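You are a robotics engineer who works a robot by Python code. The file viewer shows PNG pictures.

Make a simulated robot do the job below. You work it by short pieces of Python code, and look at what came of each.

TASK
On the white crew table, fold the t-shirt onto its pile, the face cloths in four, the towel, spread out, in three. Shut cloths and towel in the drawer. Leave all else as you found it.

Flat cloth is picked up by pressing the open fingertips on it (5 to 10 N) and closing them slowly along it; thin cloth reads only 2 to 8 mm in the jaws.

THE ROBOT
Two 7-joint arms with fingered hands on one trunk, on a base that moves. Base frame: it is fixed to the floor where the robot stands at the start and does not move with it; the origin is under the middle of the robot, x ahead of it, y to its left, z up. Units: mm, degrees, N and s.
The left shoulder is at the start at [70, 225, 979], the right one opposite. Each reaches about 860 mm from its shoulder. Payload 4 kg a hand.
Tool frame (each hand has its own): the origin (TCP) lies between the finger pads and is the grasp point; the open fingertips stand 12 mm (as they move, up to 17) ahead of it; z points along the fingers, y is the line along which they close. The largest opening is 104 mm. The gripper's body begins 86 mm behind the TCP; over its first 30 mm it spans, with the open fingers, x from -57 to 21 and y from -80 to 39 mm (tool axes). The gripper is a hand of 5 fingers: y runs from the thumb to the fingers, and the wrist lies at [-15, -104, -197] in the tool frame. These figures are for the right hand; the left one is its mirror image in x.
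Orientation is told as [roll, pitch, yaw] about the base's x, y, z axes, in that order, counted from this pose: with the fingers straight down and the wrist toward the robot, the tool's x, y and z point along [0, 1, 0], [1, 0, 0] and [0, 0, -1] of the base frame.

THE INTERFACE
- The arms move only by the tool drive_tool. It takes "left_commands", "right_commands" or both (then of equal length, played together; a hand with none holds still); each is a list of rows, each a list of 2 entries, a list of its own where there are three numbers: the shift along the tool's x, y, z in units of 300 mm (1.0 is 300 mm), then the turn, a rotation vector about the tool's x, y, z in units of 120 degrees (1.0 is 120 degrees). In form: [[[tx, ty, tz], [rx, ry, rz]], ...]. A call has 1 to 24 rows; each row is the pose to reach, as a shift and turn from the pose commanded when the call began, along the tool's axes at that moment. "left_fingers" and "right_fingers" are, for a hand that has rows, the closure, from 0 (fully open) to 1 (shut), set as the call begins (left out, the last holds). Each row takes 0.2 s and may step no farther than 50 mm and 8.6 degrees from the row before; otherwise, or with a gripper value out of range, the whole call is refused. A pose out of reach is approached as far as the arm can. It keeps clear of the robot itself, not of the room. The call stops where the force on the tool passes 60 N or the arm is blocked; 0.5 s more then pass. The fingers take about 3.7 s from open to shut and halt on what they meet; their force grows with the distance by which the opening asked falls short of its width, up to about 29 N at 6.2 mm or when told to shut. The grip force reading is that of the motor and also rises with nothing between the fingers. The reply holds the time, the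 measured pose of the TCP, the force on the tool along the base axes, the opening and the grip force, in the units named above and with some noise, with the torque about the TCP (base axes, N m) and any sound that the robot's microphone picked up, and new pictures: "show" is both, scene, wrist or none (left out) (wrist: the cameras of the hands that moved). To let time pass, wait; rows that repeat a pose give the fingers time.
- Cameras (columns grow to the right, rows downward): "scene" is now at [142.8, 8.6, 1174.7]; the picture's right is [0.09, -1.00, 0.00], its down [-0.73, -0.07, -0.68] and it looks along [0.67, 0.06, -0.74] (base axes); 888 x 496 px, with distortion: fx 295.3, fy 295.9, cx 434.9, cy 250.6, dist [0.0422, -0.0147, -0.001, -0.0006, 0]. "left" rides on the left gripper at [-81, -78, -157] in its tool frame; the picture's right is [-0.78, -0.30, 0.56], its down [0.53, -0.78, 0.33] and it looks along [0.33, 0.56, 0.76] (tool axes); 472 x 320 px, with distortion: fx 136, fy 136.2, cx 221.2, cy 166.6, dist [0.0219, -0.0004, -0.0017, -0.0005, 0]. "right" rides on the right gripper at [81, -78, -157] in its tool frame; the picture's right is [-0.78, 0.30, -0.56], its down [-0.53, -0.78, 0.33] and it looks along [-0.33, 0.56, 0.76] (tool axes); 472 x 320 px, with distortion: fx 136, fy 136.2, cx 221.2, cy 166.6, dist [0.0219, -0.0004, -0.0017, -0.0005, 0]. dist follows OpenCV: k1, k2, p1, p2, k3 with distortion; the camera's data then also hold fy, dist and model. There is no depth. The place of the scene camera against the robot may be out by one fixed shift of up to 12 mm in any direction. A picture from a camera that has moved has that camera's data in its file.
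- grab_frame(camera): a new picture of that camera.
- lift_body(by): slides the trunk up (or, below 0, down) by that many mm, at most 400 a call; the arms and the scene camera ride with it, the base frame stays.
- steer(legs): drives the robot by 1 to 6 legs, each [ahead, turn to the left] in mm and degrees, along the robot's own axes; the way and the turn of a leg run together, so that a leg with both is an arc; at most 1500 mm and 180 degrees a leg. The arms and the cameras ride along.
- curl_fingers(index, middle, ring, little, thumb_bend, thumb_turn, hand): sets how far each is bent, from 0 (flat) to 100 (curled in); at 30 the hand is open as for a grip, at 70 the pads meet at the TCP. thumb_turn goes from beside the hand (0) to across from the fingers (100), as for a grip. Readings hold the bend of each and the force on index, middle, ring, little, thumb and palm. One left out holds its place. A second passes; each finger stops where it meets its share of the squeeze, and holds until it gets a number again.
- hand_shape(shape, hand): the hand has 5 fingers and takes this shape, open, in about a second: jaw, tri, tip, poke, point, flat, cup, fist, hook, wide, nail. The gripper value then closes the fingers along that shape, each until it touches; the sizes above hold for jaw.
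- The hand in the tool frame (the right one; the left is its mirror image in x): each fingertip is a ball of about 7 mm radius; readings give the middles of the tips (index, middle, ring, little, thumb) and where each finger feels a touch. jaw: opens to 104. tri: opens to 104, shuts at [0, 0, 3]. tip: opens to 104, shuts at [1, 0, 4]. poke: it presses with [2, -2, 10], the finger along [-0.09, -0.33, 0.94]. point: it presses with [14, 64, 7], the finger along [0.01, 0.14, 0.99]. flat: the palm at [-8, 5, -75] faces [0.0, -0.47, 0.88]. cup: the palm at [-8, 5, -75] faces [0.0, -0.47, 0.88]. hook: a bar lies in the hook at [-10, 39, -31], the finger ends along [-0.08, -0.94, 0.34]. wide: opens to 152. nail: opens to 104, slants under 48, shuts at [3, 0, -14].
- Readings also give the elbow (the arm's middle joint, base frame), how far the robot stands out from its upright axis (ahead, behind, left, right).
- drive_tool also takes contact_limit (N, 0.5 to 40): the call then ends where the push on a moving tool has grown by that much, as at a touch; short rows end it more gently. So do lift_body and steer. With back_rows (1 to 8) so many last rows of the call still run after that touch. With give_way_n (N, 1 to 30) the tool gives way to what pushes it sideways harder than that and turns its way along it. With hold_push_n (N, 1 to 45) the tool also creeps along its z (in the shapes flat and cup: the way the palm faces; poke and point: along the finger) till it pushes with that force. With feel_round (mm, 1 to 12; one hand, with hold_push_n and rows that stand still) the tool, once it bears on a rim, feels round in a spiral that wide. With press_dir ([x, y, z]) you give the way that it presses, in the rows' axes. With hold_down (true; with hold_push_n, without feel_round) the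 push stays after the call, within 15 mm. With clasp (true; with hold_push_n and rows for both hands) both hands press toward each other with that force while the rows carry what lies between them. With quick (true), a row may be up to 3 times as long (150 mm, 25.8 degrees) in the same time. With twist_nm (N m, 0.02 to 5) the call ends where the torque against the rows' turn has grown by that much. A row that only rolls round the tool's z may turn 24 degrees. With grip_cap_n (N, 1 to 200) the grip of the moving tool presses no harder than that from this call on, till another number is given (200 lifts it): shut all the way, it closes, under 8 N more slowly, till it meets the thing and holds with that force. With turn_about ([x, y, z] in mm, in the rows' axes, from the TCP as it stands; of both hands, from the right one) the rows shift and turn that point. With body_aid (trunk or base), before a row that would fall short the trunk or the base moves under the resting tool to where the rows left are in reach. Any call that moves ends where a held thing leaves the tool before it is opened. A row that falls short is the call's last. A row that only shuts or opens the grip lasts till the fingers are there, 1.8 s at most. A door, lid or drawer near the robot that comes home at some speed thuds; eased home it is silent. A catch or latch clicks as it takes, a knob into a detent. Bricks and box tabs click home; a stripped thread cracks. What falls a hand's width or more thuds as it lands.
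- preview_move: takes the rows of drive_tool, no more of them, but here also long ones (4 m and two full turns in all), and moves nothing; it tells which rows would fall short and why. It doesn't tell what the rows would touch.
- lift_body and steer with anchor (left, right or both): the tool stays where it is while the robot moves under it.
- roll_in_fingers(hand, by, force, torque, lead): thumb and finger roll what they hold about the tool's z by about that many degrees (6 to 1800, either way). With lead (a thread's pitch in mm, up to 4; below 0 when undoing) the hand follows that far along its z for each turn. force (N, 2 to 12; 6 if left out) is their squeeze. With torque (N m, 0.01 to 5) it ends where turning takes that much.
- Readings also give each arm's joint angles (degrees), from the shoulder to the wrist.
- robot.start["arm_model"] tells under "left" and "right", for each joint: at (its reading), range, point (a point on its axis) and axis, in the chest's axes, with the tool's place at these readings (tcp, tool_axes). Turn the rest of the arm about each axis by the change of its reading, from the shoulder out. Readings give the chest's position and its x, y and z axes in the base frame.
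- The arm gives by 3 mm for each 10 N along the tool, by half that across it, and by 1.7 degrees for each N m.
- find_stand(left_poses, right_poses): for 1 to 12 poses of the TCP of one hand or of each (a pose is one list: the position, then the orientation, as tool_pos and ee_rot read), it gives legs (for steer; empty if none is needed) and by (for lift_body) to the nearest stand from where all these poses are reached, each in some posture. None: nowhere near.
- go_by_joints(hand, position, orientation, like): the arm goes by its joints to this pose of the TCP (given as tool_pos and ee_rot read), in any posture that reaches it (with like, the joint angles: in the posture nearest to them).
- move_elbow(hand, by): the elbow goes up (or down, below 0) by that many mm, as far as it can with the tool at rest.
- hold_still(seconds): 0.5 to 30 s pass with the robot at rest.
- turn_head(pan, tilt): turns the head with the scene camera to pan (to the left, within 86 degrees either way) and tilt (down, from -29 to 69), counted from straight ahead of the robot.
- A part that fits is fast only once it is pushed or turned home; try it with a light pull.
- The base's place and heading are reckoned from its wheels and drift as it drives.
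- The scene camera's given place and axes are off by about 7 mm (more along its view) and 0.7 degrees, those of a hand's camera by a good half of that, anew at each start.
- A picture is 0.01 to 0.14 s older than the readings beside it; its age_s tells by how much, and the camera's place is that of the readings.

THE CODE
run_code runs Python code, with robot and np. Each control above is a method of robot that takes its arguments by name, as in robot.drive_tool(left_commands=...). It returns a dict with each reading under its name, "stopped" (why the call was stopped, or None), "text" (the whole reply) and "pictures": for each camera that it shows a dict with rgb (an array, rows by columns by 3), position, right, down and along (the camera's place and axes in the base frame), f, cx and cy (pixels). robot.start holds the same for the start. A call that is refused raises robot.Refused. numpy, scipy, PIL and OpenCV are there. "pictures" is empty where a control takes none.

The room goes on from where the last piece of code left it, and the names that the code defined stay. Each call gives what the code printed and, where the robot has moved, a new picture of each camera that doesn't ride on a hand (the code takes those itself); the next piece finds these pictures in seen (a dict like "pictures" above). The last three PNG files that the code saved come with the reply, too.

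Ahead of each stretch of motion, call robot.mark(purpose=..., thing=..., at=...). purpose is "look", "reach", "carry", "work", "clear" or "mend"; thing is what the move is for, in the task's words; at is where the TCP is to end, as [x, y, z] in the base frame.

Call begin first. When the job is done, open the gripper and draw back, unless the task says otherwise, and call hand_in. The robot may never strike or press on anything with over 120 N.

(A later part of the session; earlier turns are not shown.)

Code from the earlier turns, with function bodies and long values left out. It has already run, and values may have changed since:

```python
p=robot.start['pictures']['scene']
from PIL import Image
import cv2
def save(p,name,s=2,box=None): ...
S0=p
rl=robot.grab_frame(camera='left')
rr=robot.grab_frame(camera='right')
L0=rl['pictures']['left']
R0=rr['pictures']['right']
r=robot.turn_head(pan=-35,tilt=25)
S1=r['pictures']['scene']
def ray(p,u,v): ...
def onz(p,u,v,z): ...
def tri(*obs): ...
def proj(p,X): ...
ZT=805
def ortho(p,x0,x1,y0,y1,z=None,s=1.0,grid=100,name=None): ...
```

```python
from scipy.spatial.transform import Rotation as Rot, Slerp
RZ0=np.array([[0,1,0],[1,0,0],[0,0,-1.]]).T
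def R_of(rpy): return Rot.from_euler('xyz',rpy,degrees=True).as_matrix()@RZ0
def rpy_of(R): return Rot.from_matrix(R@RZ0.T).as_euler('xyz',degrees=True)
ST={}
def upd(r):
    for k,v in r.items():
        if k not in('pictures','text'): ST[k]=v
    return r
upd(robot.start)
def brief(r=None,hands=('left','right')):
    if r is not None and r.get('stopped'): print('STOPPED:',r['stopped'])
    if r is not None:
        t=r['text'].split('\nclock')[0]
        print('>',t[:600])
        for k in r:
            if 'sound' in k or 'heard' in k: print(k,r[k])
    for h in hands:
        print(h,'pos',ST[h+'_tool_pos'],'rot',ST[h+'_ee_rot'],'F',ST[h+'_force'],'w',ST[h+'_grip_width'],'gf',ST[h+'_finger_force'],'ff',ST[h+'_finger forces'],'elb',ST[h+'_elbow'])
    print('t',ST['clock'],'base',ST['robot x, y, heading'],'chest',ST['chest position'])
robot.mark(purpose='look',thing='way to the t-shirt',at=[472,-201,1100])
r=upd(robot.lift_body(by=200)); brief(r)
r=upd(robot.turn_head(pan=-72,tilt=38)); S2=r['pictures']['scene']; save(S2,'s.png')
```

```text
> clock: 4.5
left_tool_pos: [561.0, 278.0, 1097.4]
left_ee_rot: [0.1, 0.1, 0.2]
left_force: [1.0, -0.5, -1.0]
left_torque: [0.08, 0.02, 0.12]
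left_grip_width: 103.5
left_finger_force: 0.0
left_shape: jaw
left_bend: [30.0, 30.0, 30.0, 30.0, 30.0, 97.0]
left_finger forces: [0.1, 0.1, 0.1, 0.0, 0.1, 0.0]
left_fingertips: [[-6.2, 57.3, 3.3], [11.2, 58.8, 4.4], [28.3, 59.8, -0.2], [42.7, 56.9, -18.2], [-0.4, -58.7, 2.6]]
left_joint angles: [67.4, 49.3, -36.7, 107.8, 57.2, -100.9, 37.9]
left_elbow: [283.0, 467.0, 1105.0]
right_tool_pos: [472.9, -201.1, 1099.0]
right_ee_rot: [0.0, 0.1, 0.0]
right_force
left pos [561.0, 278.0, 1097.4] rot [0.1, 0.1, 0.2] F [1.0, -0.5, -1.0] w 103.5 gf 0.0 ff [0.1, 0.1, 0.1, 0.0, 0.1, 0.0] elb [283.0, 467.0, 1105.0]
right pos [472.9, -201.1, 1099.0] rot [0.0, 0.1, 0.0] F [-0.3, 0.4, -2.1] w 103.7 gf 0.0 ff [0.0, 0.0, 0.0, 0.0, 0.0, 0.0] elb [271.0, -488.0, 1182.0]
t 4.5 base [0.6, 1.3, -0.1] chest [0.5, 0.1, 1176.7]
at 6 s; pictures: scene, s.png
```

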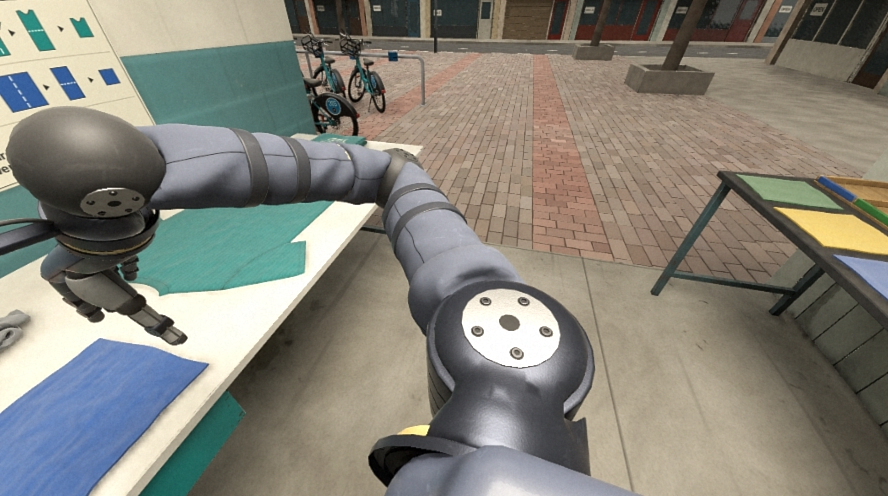

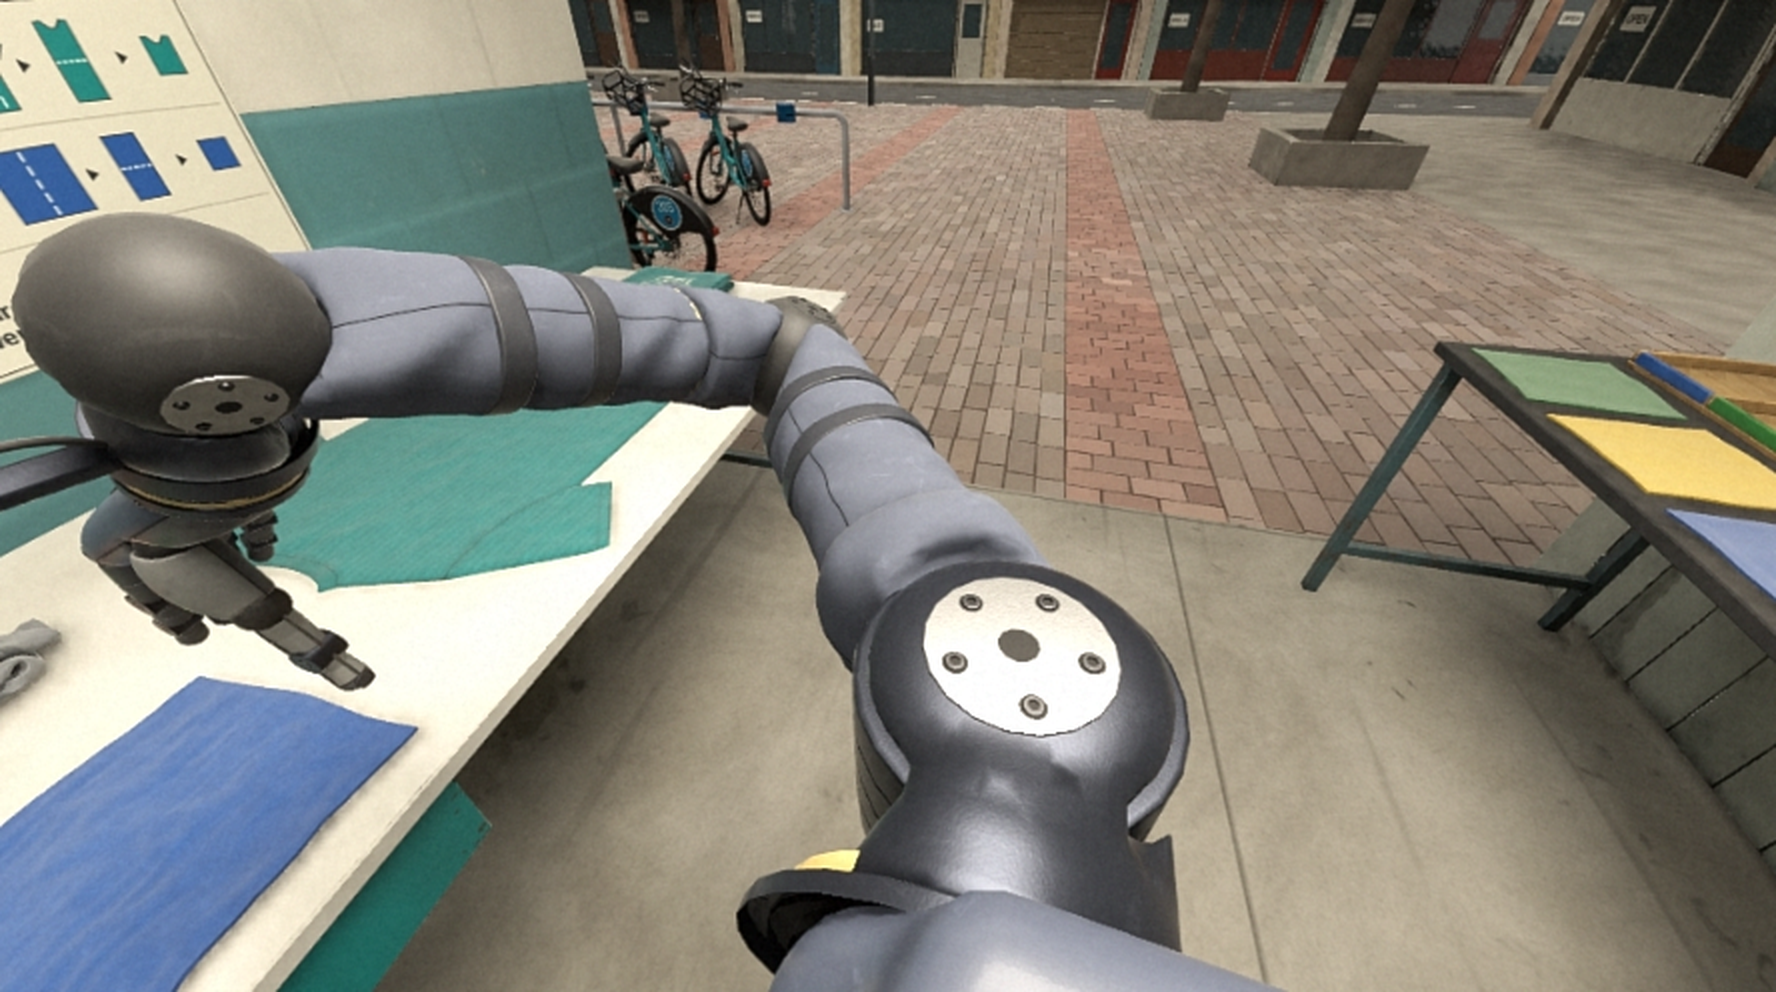

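```python
print('leg foot',onz(S2,1310/2,588/2,0).round(), 'corner',onz(S2,1437/2,345/2,760).round(), onz(S2,1775/2,640/2,760).round())
print('wall end',tri((S1,1080/2,209/2),(S2,585/2,83/2)))
def brief(r=None,hands=('left','right')):
    if r is not None:
        if r.get('stopped'): print('STOPPED:',r['stopped'])
        t=r['text']; i=t.find('clock:')
        if i>0: print('>',t[:i].strip()[:700])
        known=set(robot.start.keys())
        for k in r:
            if k not in known: print('  ',k,':',str(r[k])[:300])
    for h in hands:
        print(h,'pos',ST[h+'_tool_pos'],'rot',ST[h+'_ee_rot'],'F',ST[h+'_force'],'w',ST[h+'_grip_width'],'gf',ST[h+'_finger_force'],'ff',ST[h+'_finger forces'],'elb',ST[h+'_elbow'])
    print('t',ST['clock'],'base',ST['robot x, y, heading'],'chest',ST['chest position'])
AM=robot.start['arm_model']
def fk(h,q,allp=False):
    m=AM[h]; R=np.eye(3); t=np.zeros(3); pts=[];axs=[]
    for i in range(7):
        a=np.array(m['axis'][i]); a=a/np.linalg.norm(a); p0=np.array(m['point'][i])
        pts.append(R@p0+t); axs.append(R@a)
        Ri=Rot.from_rotvec(a*np.radians(q[i]-m['at'][i])).as_matrix()
        t=R@(p0-Ri@p0)+t; R=R@Ri
    P=R@np.array(m['tcp'])+t; RR=R@np.array(m['tool_axes']).T
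    return (P,RR,np.array(pts),np.array(axs)) if allp else (P,RR)
def ik(h,P,R,q0,it=60):
    lo,hi=np.array(AM[h]['range']).T; q=np.clip(np.array(q0,float),lo+2,hi-2)
    for _ in range(it):
        p,r,pts,axs=fk(h,q,True)
        e=np.r_[P-p,200*Rot.from_matrix(R@r.T).as_rotvec()]
        if np.linalg.norm(e)<.3: break
        J=np.vstack([np.cross(axs,p-pts).T,200*axs.T])
        act=np.ones(7,bool)
        for k in range(3):
            Ja=J*act
            dq=np.degrees(Ja.T@np.linalg.solve(Ja@Ja.T+100*np.eye(6),e))
            bad=((q+dq>hi-2)&(q>=hi-2.01))|((q+dq<lo+2)&(q<=lo+2.01))
            if not (bad&act).any(): break
            act&=~bad
        dq*=min(1,15/max(1e-9,abs(dq).max())); q=np.clip(q+dq,lo+2,hi-2)
    p,r=fk(h,q)
    return q,np.linalg.norm(P-p),np.degrees(np.linalg.norm(Rot.from_matrix(R@r.T).as_rotvec()))
def Rz(a): return Rot.from_euler('z',a,degrees=True).as_matrix()
for h in('left','right'):
    print(fk(h,ST[h+'_joint angles'])[0]+ST['chest position'])
# reach of a hand pointing down, chest frame, table 370 below chest
for yaw in (0,-45,-90,45,90):
    out=[]
    for x in (150,200,250,300,400,500,600,700,750,800):
        q,e,a=ik('left',np.array([x,220,-365.]),R_of([0,0,yaw]),ST['left_joint angles'])
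        out.append((x,round(e),round(a)))
    print(yaw,out)
ortho(S2,500,1500,-1400,-200,s=1,name='a.png');
```

```text
leg foot [ -833. -1791.     0.] corner [ -826. -1900.   760.] [-890. -945.  760.]
wall end (array([ 1598.2, -1960.2,  1251.3]), [3.5, 3.5])
[ 560.77448128  277.70922138 1098.88788206]
[ 472.75366108 -200.95059381 1099.94284859]
0 [(150, 43, 12), (200, 52, 12), (250, 55, 7), (300, 34, 3), (400, 0, 0), (500, 0, 0), (600, 0, 0), (700, 0, 0), (750, 0, 0), (800, 25, 3)]
-45 [(150, 31, 9), (200, 27, 7), (250, 16, 4), (300, 0, 0), (400, 0, 0), (500, 0, 0), (600, 0, 0), (700, 0, 0), (750, 1, 0), (800, 48, 2)]
-90 [(150, 14, 4), (200, 2, 1), (250, 0, 0), (300, 0, 0), (400, 0, 0), (500, 0, 0), (600, 0, 0), (700, 24, 2), (750, 62, 5), (800, 100, 9)]
45 [(150, 70, 12), (200, 49, 9), (250, 28, 6), (300, 9, 2), (400, 0, 0), (500, 0, 0), (600, 0, 0), (700, 0, 0), (750, 0, 0), (800, 24, 2)]
90 [(150, 66, 17), (200, 45, 15), (250, 27, 13), (300, 20, 10), (400, 3, 1), (500, 0, 0), (600, 0, 0), (700, 3, 1), (750, 41, 5), (800, 73, 8)]
at 6 s; pictures: a.png
```

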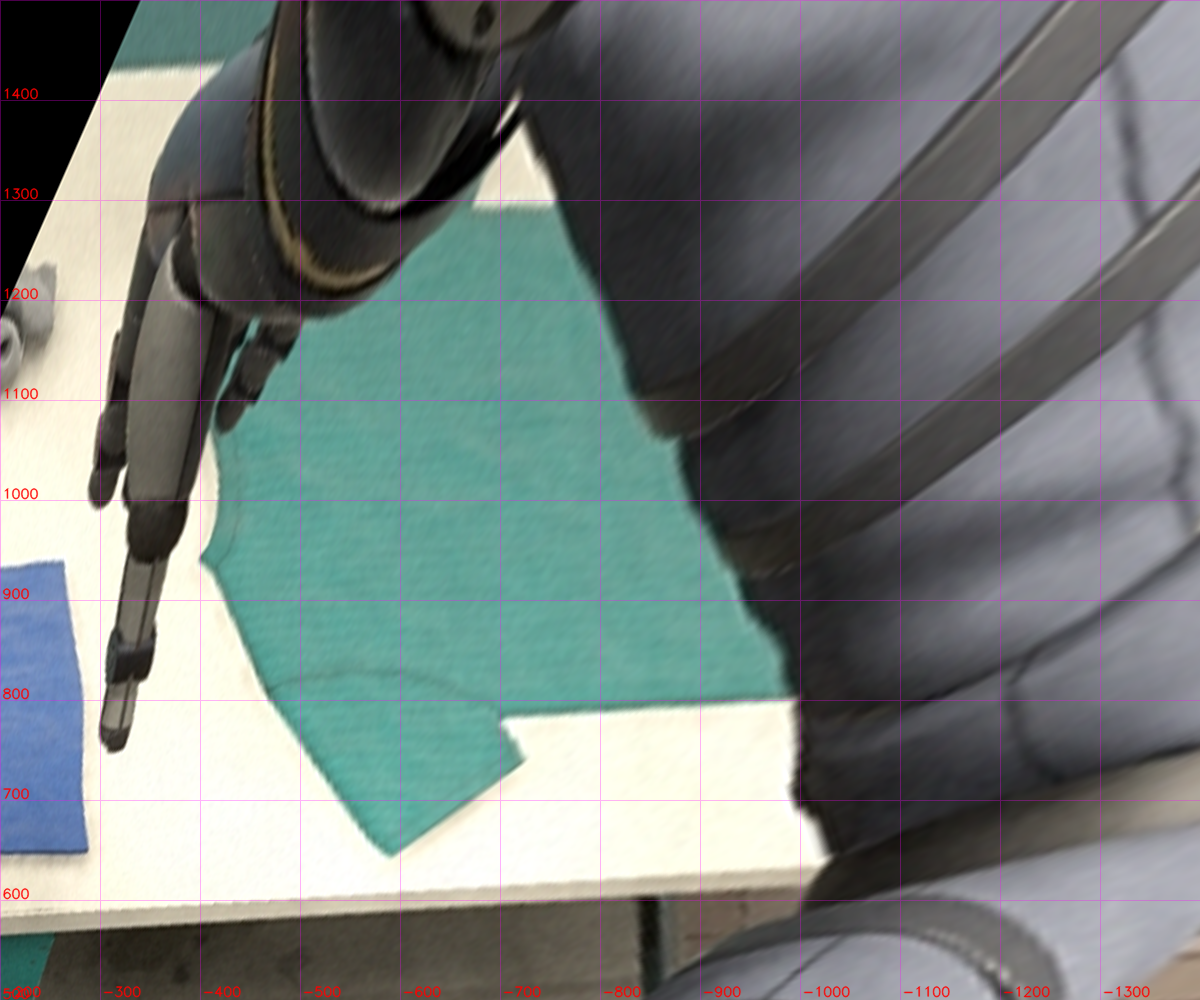

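```python
robot.mark(purpose='reach',thing='t-shirt',at=[700,-650,1098])
r=upd(robot.turn_head(pan=0,tilt=50))
r=upd(robot.steer(legs=[[110,-90],[745,0],[130,93]])); brief(r)
S3=r['pictures']['scene']; save(S3,'s.png')
ortho(S3,500,1550,-1800,-200,s=1,name='a.png');
```

```text
left pos [703.6, -593.7, 1098.3] rot [0.1, 0.0, 3.1] F [0.4, 0.3, 0.3] w 103.5 gf 0.1 ff [0.1, 0.0, 0.1, 0.1, 0.0, 0.0] elb [418.0, -418.0, 1105.0]
right pos [640.4, -1076.0, 1099.8] rot [0.0, 0.0, 2.9] F [-0.3, 0.7, -2.0] w 103.7 gf 0.1 ff [0.0, 0.0, 0.0, 0.1, 0.0, 0.0] elb [454.0, -1372.0, 1182.0]
t 19.5 base [161.6, -898.7, 2.7] chest [158.2, -899.5, 1176.7]
at 19 s; pictures: scene, s.png, a.png
```

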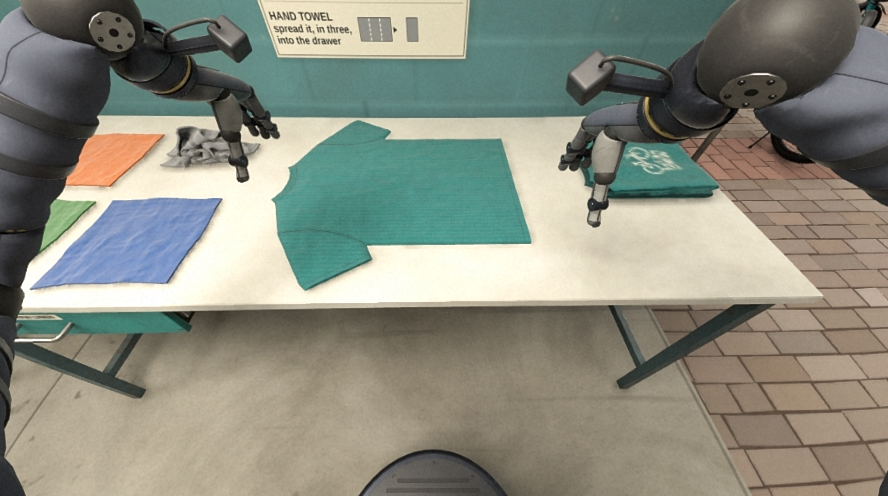

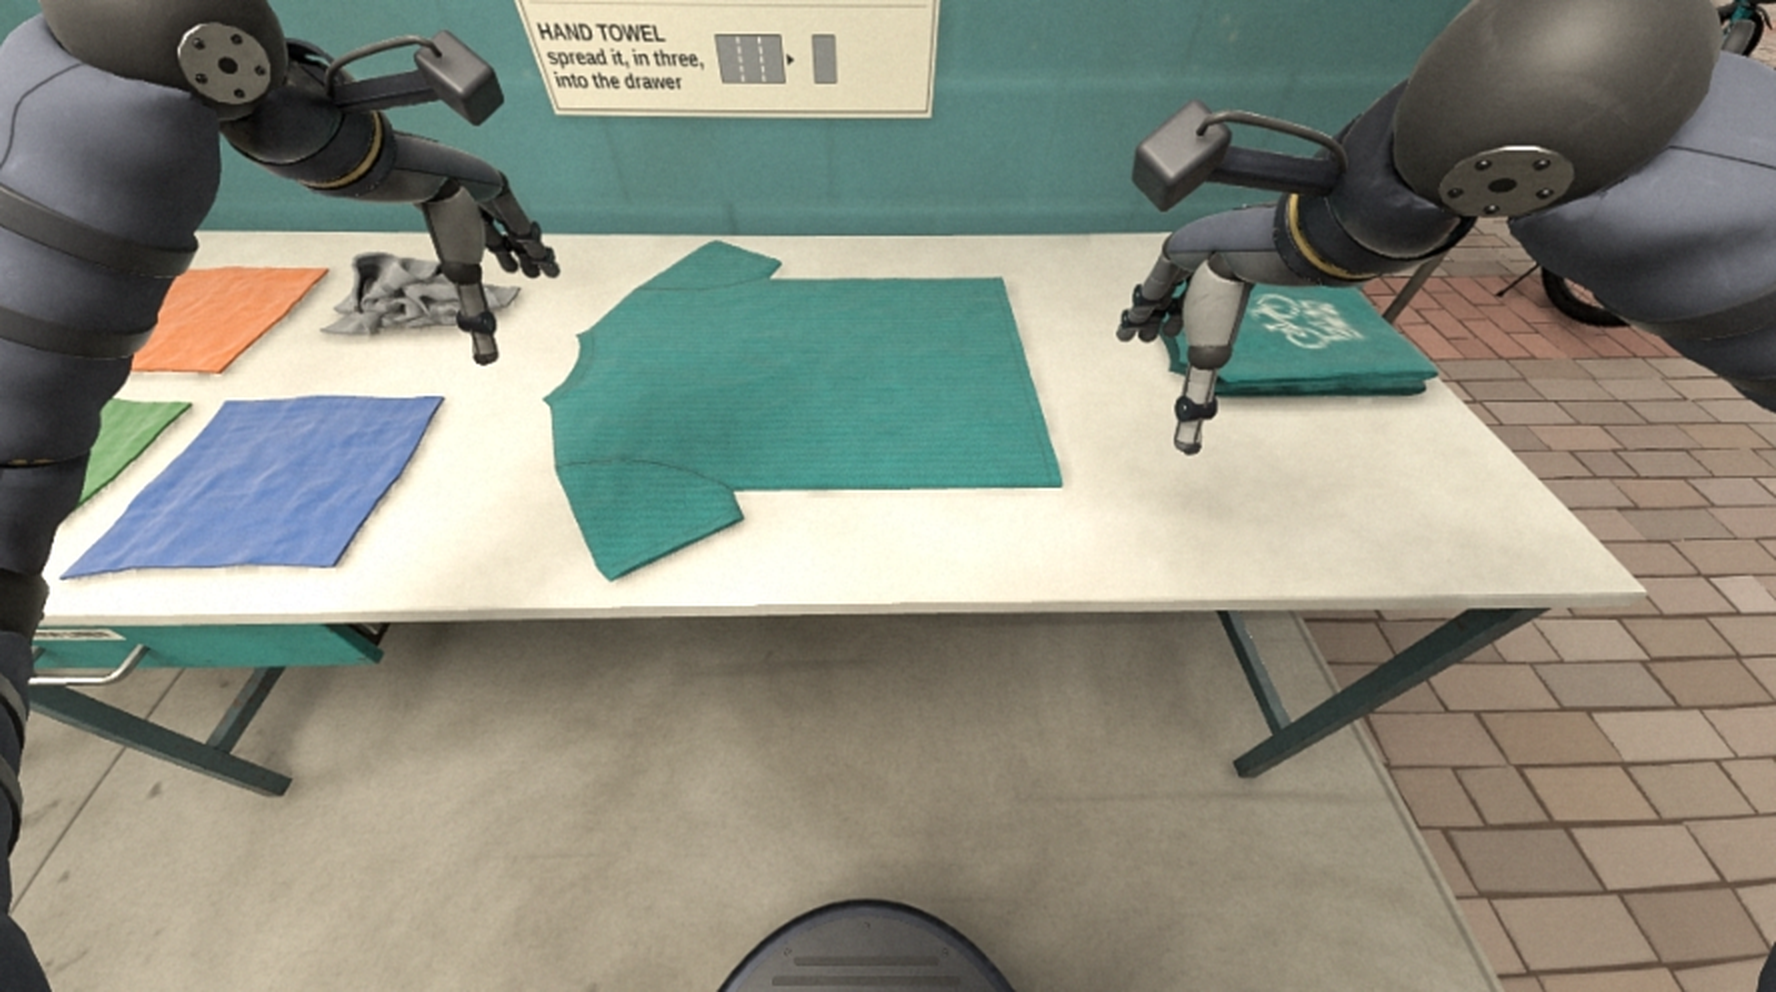

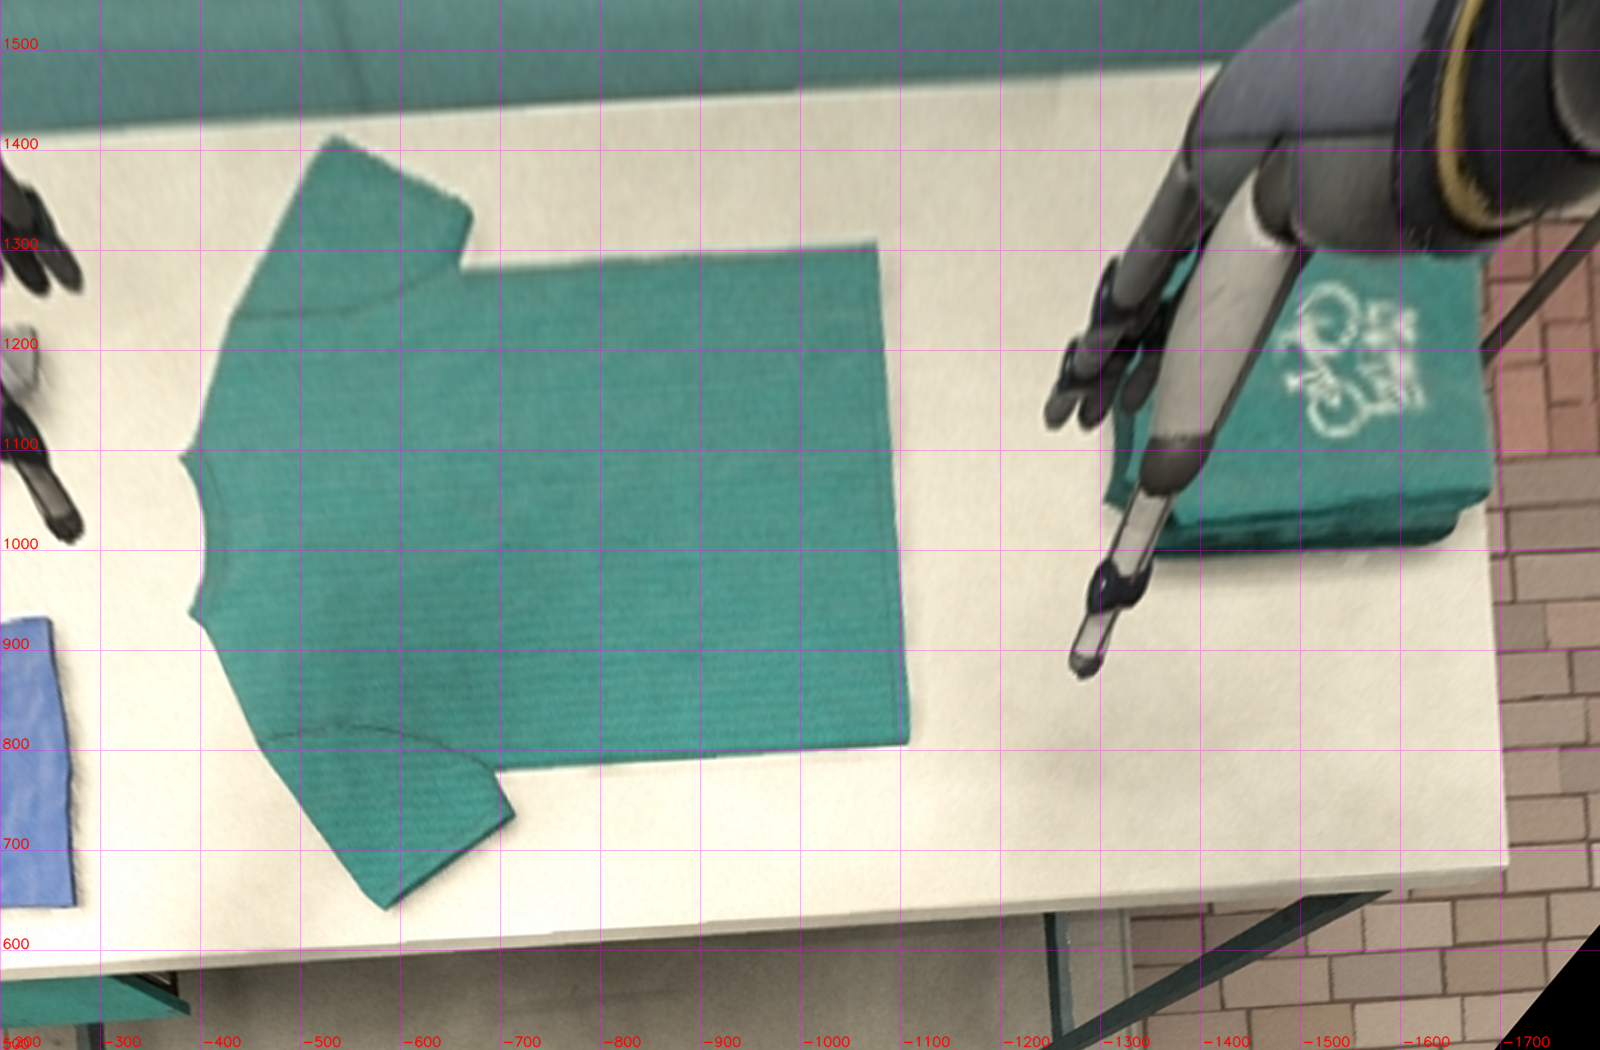

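```python
def grab(c):
    return robot.grab_frame(camera=c)['pictures'][c]
L3=grab('left');R3=grab('right')
save(L3,'l.png',3);save(R3,'r.png',3)
save(S3,'a.png',8,(570,125,740,215))
```

```text
at 19 s; pictures: l.png, r.png, a.png
```

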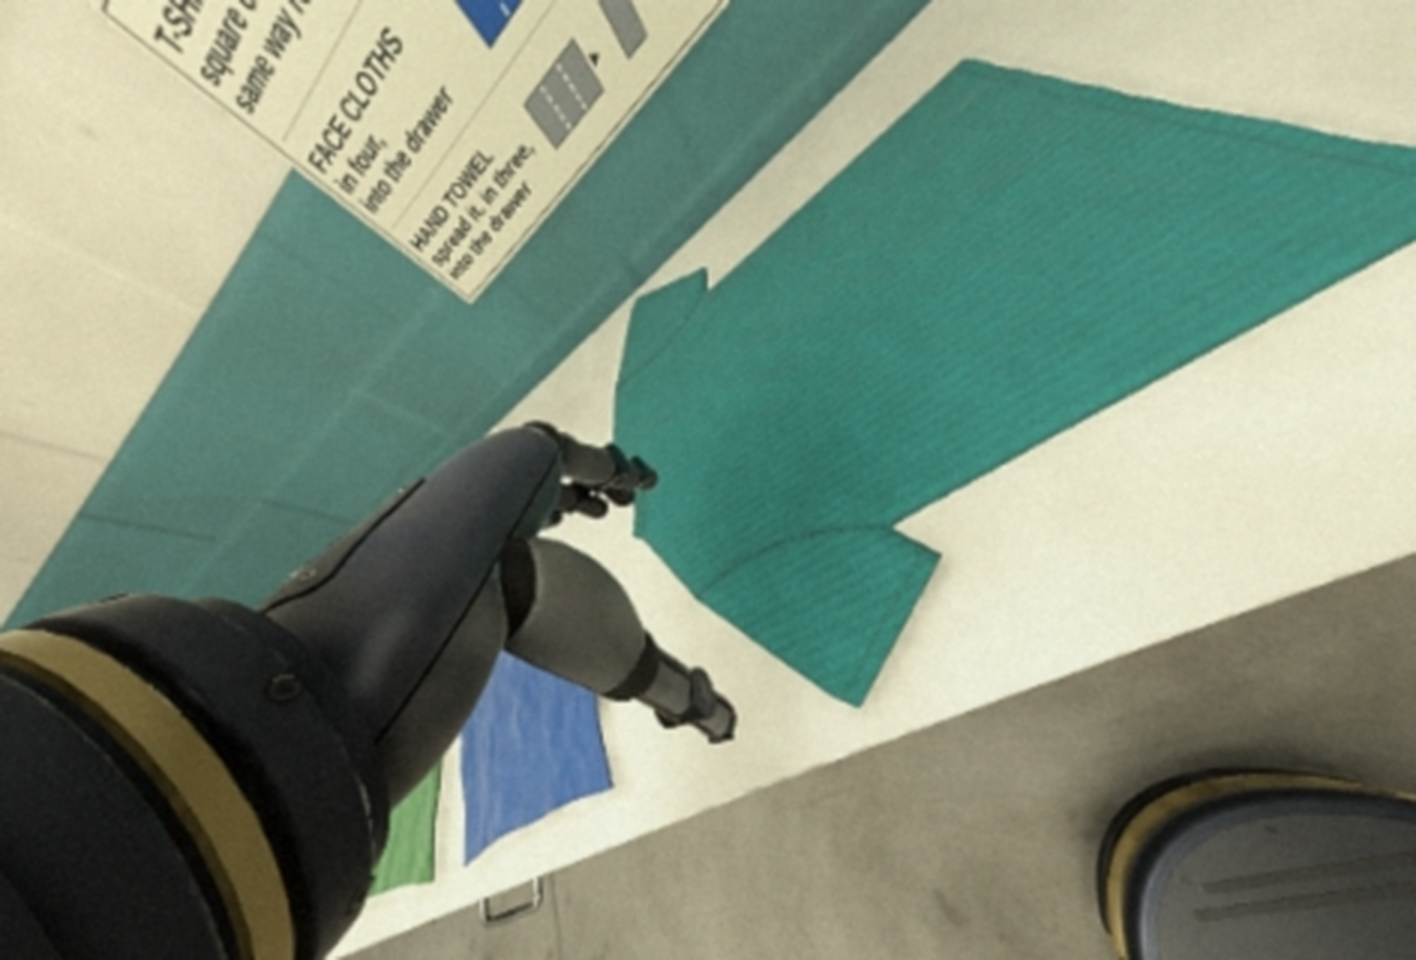

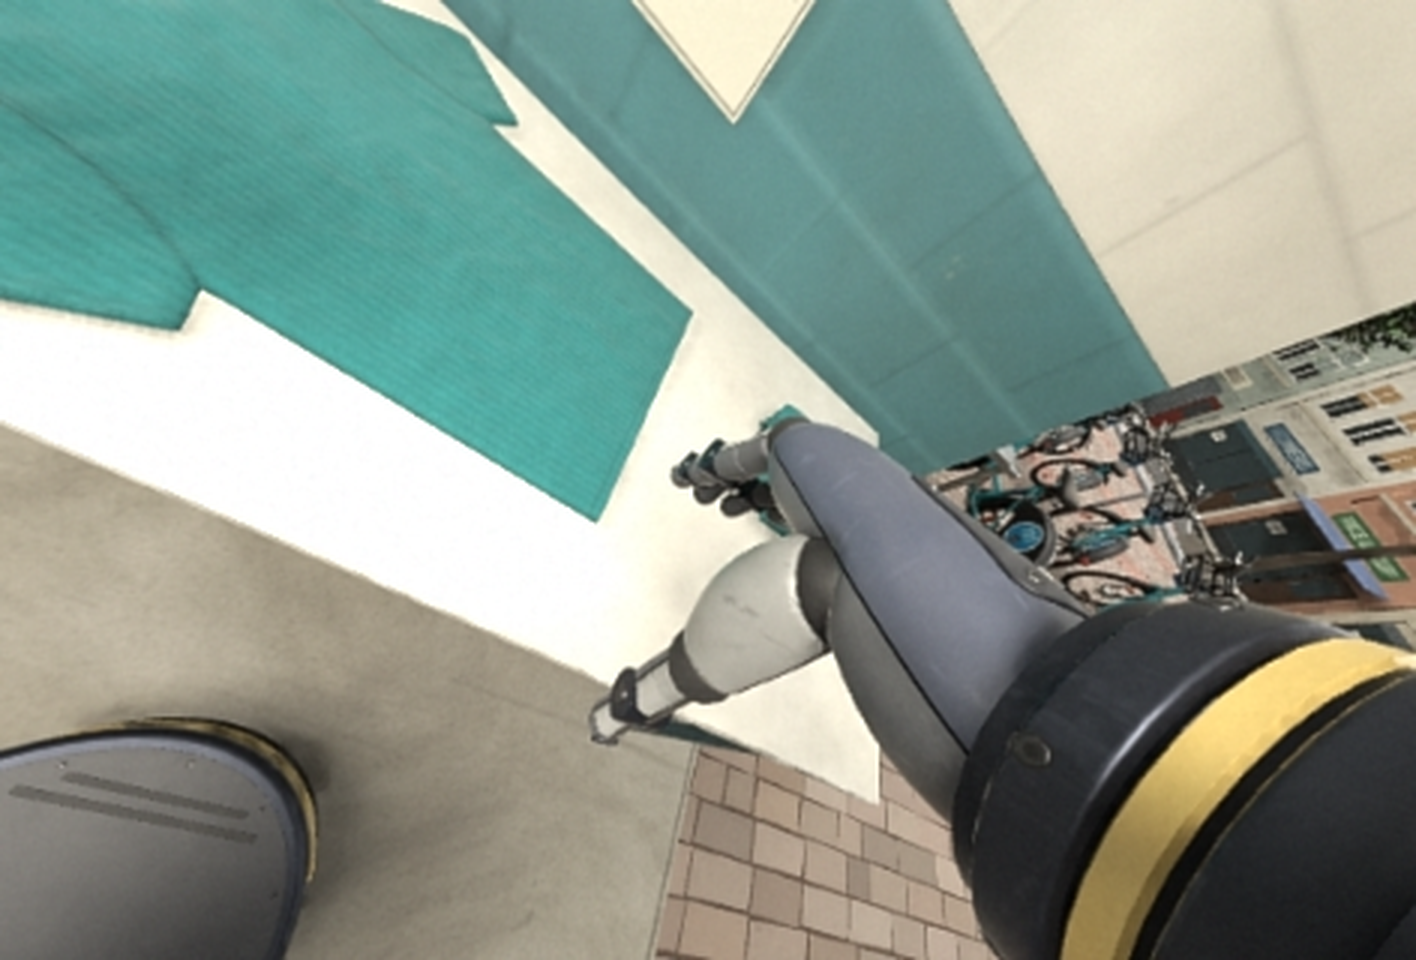

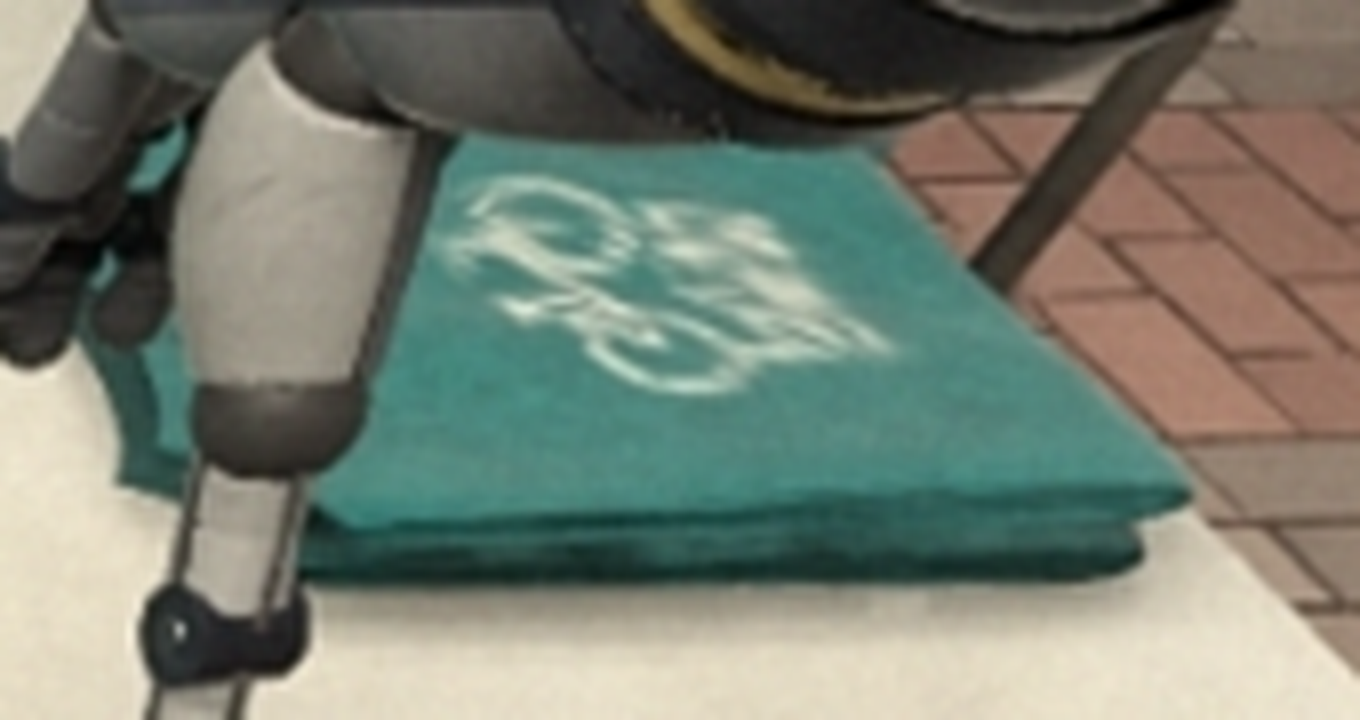

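```python
print('cuff A',tri((S3,612/2,580/2),(L3,860/3,707/3)))
print('cuff B',tri((S3,744/2,517/2),(L3,941/3,555/3),(R3,180/3,330/3)))
print('armpit',tri((S3,734/2,490/2),(L3,893/3,525/3),(R3,202/3,290/3)))
print('near hem',tri((S3,1062/2,486/2),(R3,597/3,521/3)))
print('far hem',tri((S3,1002/2,278/2),(L3,966/3,58/3),(R3,692/3,313/3)))
print('far cuffB',tri((S3,781/2,262/2),(L3,707/3,268/3),(R3,518/3,125/3)))
def pose(h): return np.array(ST[h+'_tool_pos'],float),R_of(ST[h+'_ee_rot'])
def tips(h):
    P,R=pose(h); return P+np.array(ST[h+'_fingertips'])@R.T
print(proj(S3,tips('left'))*2,proj(S3,tips('right'))*2)
print(proj(L3,tips('left'))*3,proj(R3,tips('right'))*3)
from scipy.interpolate import PchipInterpolator, CubicSpline
def asR(o):
    o=np.array(o,float); return o if o.shape==(3,3) else R_of(o)
def plan(W,step=35,astep=7.5,ease=True,nmin=1,linear=False,start=None):
    """W: {hand:[(pos,ori),...]} equal counts -> {hand:[(P,R)...]} rows in the base frame"""
    hs=list(W); K={}
    for h in hs:
        s=start[h] if start else pose(h)
        K[h]=[(np.array(s[0],float),asR(s[1]))]+[(np.array(p,float),asR(o)) for p,o in W[h]]
    n=len(K[hs[0]]); t=[0]
    for i in range(1,n):
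        d=max(max(np.linalg.norm(K[h][i][0]-K[h][i-1][0])/step,np.degrees(Rot.from_matrix(K[h][i][1]@K[h][i-1][1].T).magnitude())/astep) for h in hs)
        t.append(t[-1]+max(d,1e-3))
    t=np.array(t); N=max(nmin,int(np.ceil(t[-1]+(1.0 if ease else 0))))
    while True:
        w=np.ones(N)
        if ease and N>2: w[0]=.55; w[-1]=.45
        tt=np.minimum(np.cumsum(w)/w.sum()*t[-1],t[-1]); out={}; ok=True
        for h in hs:
            Ps=np.array([k[0] for k in K[h]])
            P=np.stack([np.interp(tt,t,Ps[:,j]) for j in range(3)],1) if (linear or n==2) else PchipInterpolator(t,Ps)(tt)
            Rs=Slerp(t,Rot.from_matrix([k[1] for k in K[h]]))(tt)
            out[h]=list(zip(P,Rs.as_matrix()))
            if np.linalg.norm(np.diff(np.vstack([Ps[:1],P]),axis=0),axis=1).max()>48.5: ok=False
        if ok: return out
        N+=1
def torows(seq,P0,R0):
    return [[(R0.T@(P-P0)/300).tolist(),(np.degrees(Rot.from_matrix(R0.T@R).as_rotvec())/120).tolist()] for P,R in seq]
def preview(pl):
    kw={}
    for h in pl:
        seq=pl[h]
        if len(seq)>24: seq=[seq[int(round(i))] for i in np.linspace(0,len(seq)-1,24)]
        kw[h+'_commands']=torows(seq,*pose(h))
    r=robot.preview_move(**kw); t=r['text']; print('PREVIEW:',t[:900]); return r
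def run(pl,fingers=None,quiet=False,**kw):
    hs=list(pl); N=len(pl[hs[0]]); nch=int(np.ceil(N/24)); b=np.linspace(0,N,nch+1).round().astype(int)
    for c in range(nch):
        a=dict(kw)
        for h in hs:
            a[h+'_commands']=torows(pl[h][b[c]:b[c+1]],*pose(h))
            if fingers and h in fingers and c==0: a[h+'_fingers']=fingers[h]
        r=upd(robot.drive_tool(**a))
        if r.get('stopped'): break
    if not quiet or r.get('stopped'): brief(r,hs)
    return r
def still(hs,n,fingers=None,quiet=False,**kw):
    a=dict(kw)
    for h in hs:
        a[h+'_commands']=[[[0,0,0],[0,0,0]]]*n
        if fingers and h in fingers: a[h+'_fingers']=fingers[h]
    r=upd(robot.drive_tool(**a))
    if not quiet or r.get('stopped'): brief(r,hs)
    return r
def dirv(a): return np.array([np.cos(np.radians(a)),np.sin(np.radians(a)),0])
pl=plan({'left':[([706,-636,845],[0,0,36])],'right':[([832,-1084,845],[0,0,4])]},step=40)
preview(pl);
```

```text
cuff A (array([ 634.2, -592.6,  814.4]), [0.2, 0.2])
cuff B (array([ 728.9, -718.7,  812. ]), [1.2, 2.7, 1.7])
armpit (array([ 771.3, -698.9,  811.5]), [1.1, 1.4, 1.1])
near hem (array([  807.3, -1109.8,   803.8]), [0.2, 0.2])
far hem (array([ 1290.9, -1076.4,   807.2]), [3.4, 4.5, 1.4])
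far cuffB (array([1318.9, -678.4,  809.7]), [4.8, 7.3, 3.6])
[[554.59619239 278.44847644]
 [535.15062754 278.45719171]
 [512.79038563 272.51026445]
 [483.3719934  253.48027287]
 [493.22378587 361.08461754]] [[1123.2957726   336.87205567]
 [1144.85451614  338.6144448 ]
 [1168.96875719  334.27095777]
 [1200.53613134  312.74788952]
 [1182.10835513  445.02944393]]
[[645.99379176 478.82202755]
 [622.87284486 494.71659375]
 [595.00653037 506.87290104]
 [554.21351123 514.58119208]
 [715.46652913 709.92216525]] [[680.15070039 475.37008521]
 [701.59174058 493.09201802]
 [727.66544193 506.93808366]
 [770.87123908 512.41460568]
 [608.91397139 709.41838939]]
PREVIEW: every row is in reach
left fingertips at the last pose, as now bent (base frame): [[757.0, -607.0, 842.0], [747.0, -592.0, 841.0], [738.0, -578.0, 845.0], [727.0, -568.0, 864.0], [658.0, -671.0, 843.0]]
right fingertips at the last pose, as now bent (base frame): [[889.0, -1074.0, 842.0], [892.0, -1091.0, 841.0], [893.0, -1108.0, 845.0], [892.0, -1123.0, 864.0], [773.0, -1088.0, 843.0]]
at 19 s; pictures: scene
```

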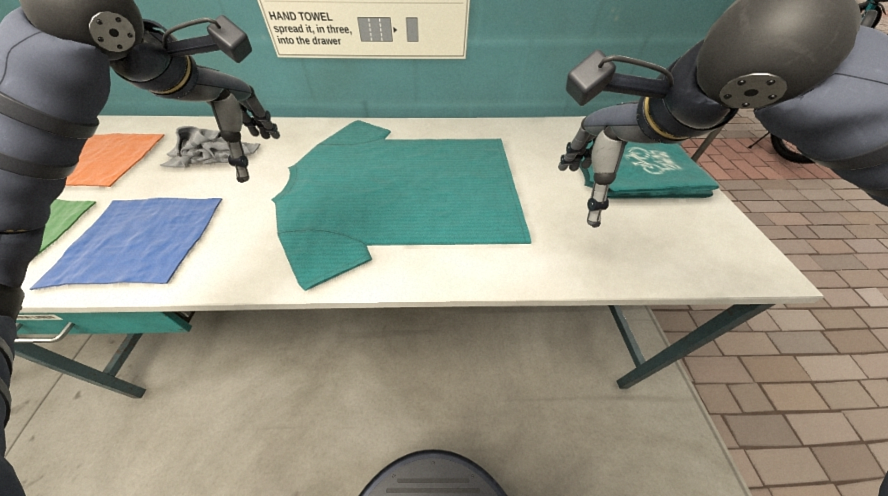

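```python
robot.mark(purpose='reach',thing='t-shirt',at=[708,-635,845])
pl=plan({'left':[([708,-635,845],[0,0,37])],'right':[([832,-1084,845],[0,0,4])]},step=32)
r=run(pl,fingers={'left':.6,'right':.6})
print(ST['left_fingertips'],ST['right_fingertips'])
def look():
    global S,L,R_
    S=grab('scene');L=grab('left');R_=grab('right')
look(); S4,L4,R4=S,L,R_; TIP4={h:tips(h) for h in('left','right')}
def mark_tips(im,x0,x1,y0,y1,s):
    for h in('left','right'):
        for t in tips(h)[[0,1,2,4]]:
            cv2.circle(im,(int((y1-t[1])*s),int((x1-t[0])*s)),int(7*s),(255,0,0),1,cv2.LINE_AA)
    return im
def orth_hand(p,h,half=130,s=3,z=None,grid=50):
    P=pose(h)[0]; b=(int(P[0])-half,int(P[0])+half,int(P[1])-half,int(P[1])+half)
    return mark_tips(ortho(p,*b,z=z,s=s,grid=grid),*b,s)
ZT=808
Image.fromarray(np.hstack([orth_hand(L,'left'),orth_hand(R_,'right')])).save('a.png')
Image.fromarray(np.hstack([orth_hand(S,'left'),orth_hand(S,'right')])).save('b.png')
save(S,'s.png')
```

```text
left joints allow a turn about the tool's z of : [230.0, -100.0]
   right joints allow a turn about the tool's z of : [110.0, -20.0]
left pos [707.6, -634.5, 844.3] rot [-0.1, 0.1, 36.7] F [0.0, 0.5, -1.3] w 39.3 gf 0.1 ff [0.0, 0.0, 0.0, 0.0, 0.0, 0.0] elb [398.0, -469.0, 988.0]
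right pos [832.1, -1083.3, 844.5] rot [-0.1, 0.0, 4.1] F [-0.5, 0.1, -0.4] w 41.4 gf 0.0 ff [0.0, 0.0, 0.0, 0.1, 0.0, 0.0] elb [494.0, -1306.0, 1075.0]
t 22.1 base [161.6, -898.7, 2.7] chest [158.5, -899.1, 1176.2]
[[-6.2, 26.9, 4.2], [11.5, 28.1, 4.6], [27.1, 28.8, -0.5], [43.4, 30.2, -12.3], [-0.3, -28.6, 2.9]] [[6.1, 26.8, 4.0], [-11.2, 28.0, 4.4], [-26.1, 27.6, 0.1], [-43.2, 30.2, -12.7], [-0.9, -27.9, 2.0]]
at 22 s; pictures: scene, a.png, b.png, s.png
```

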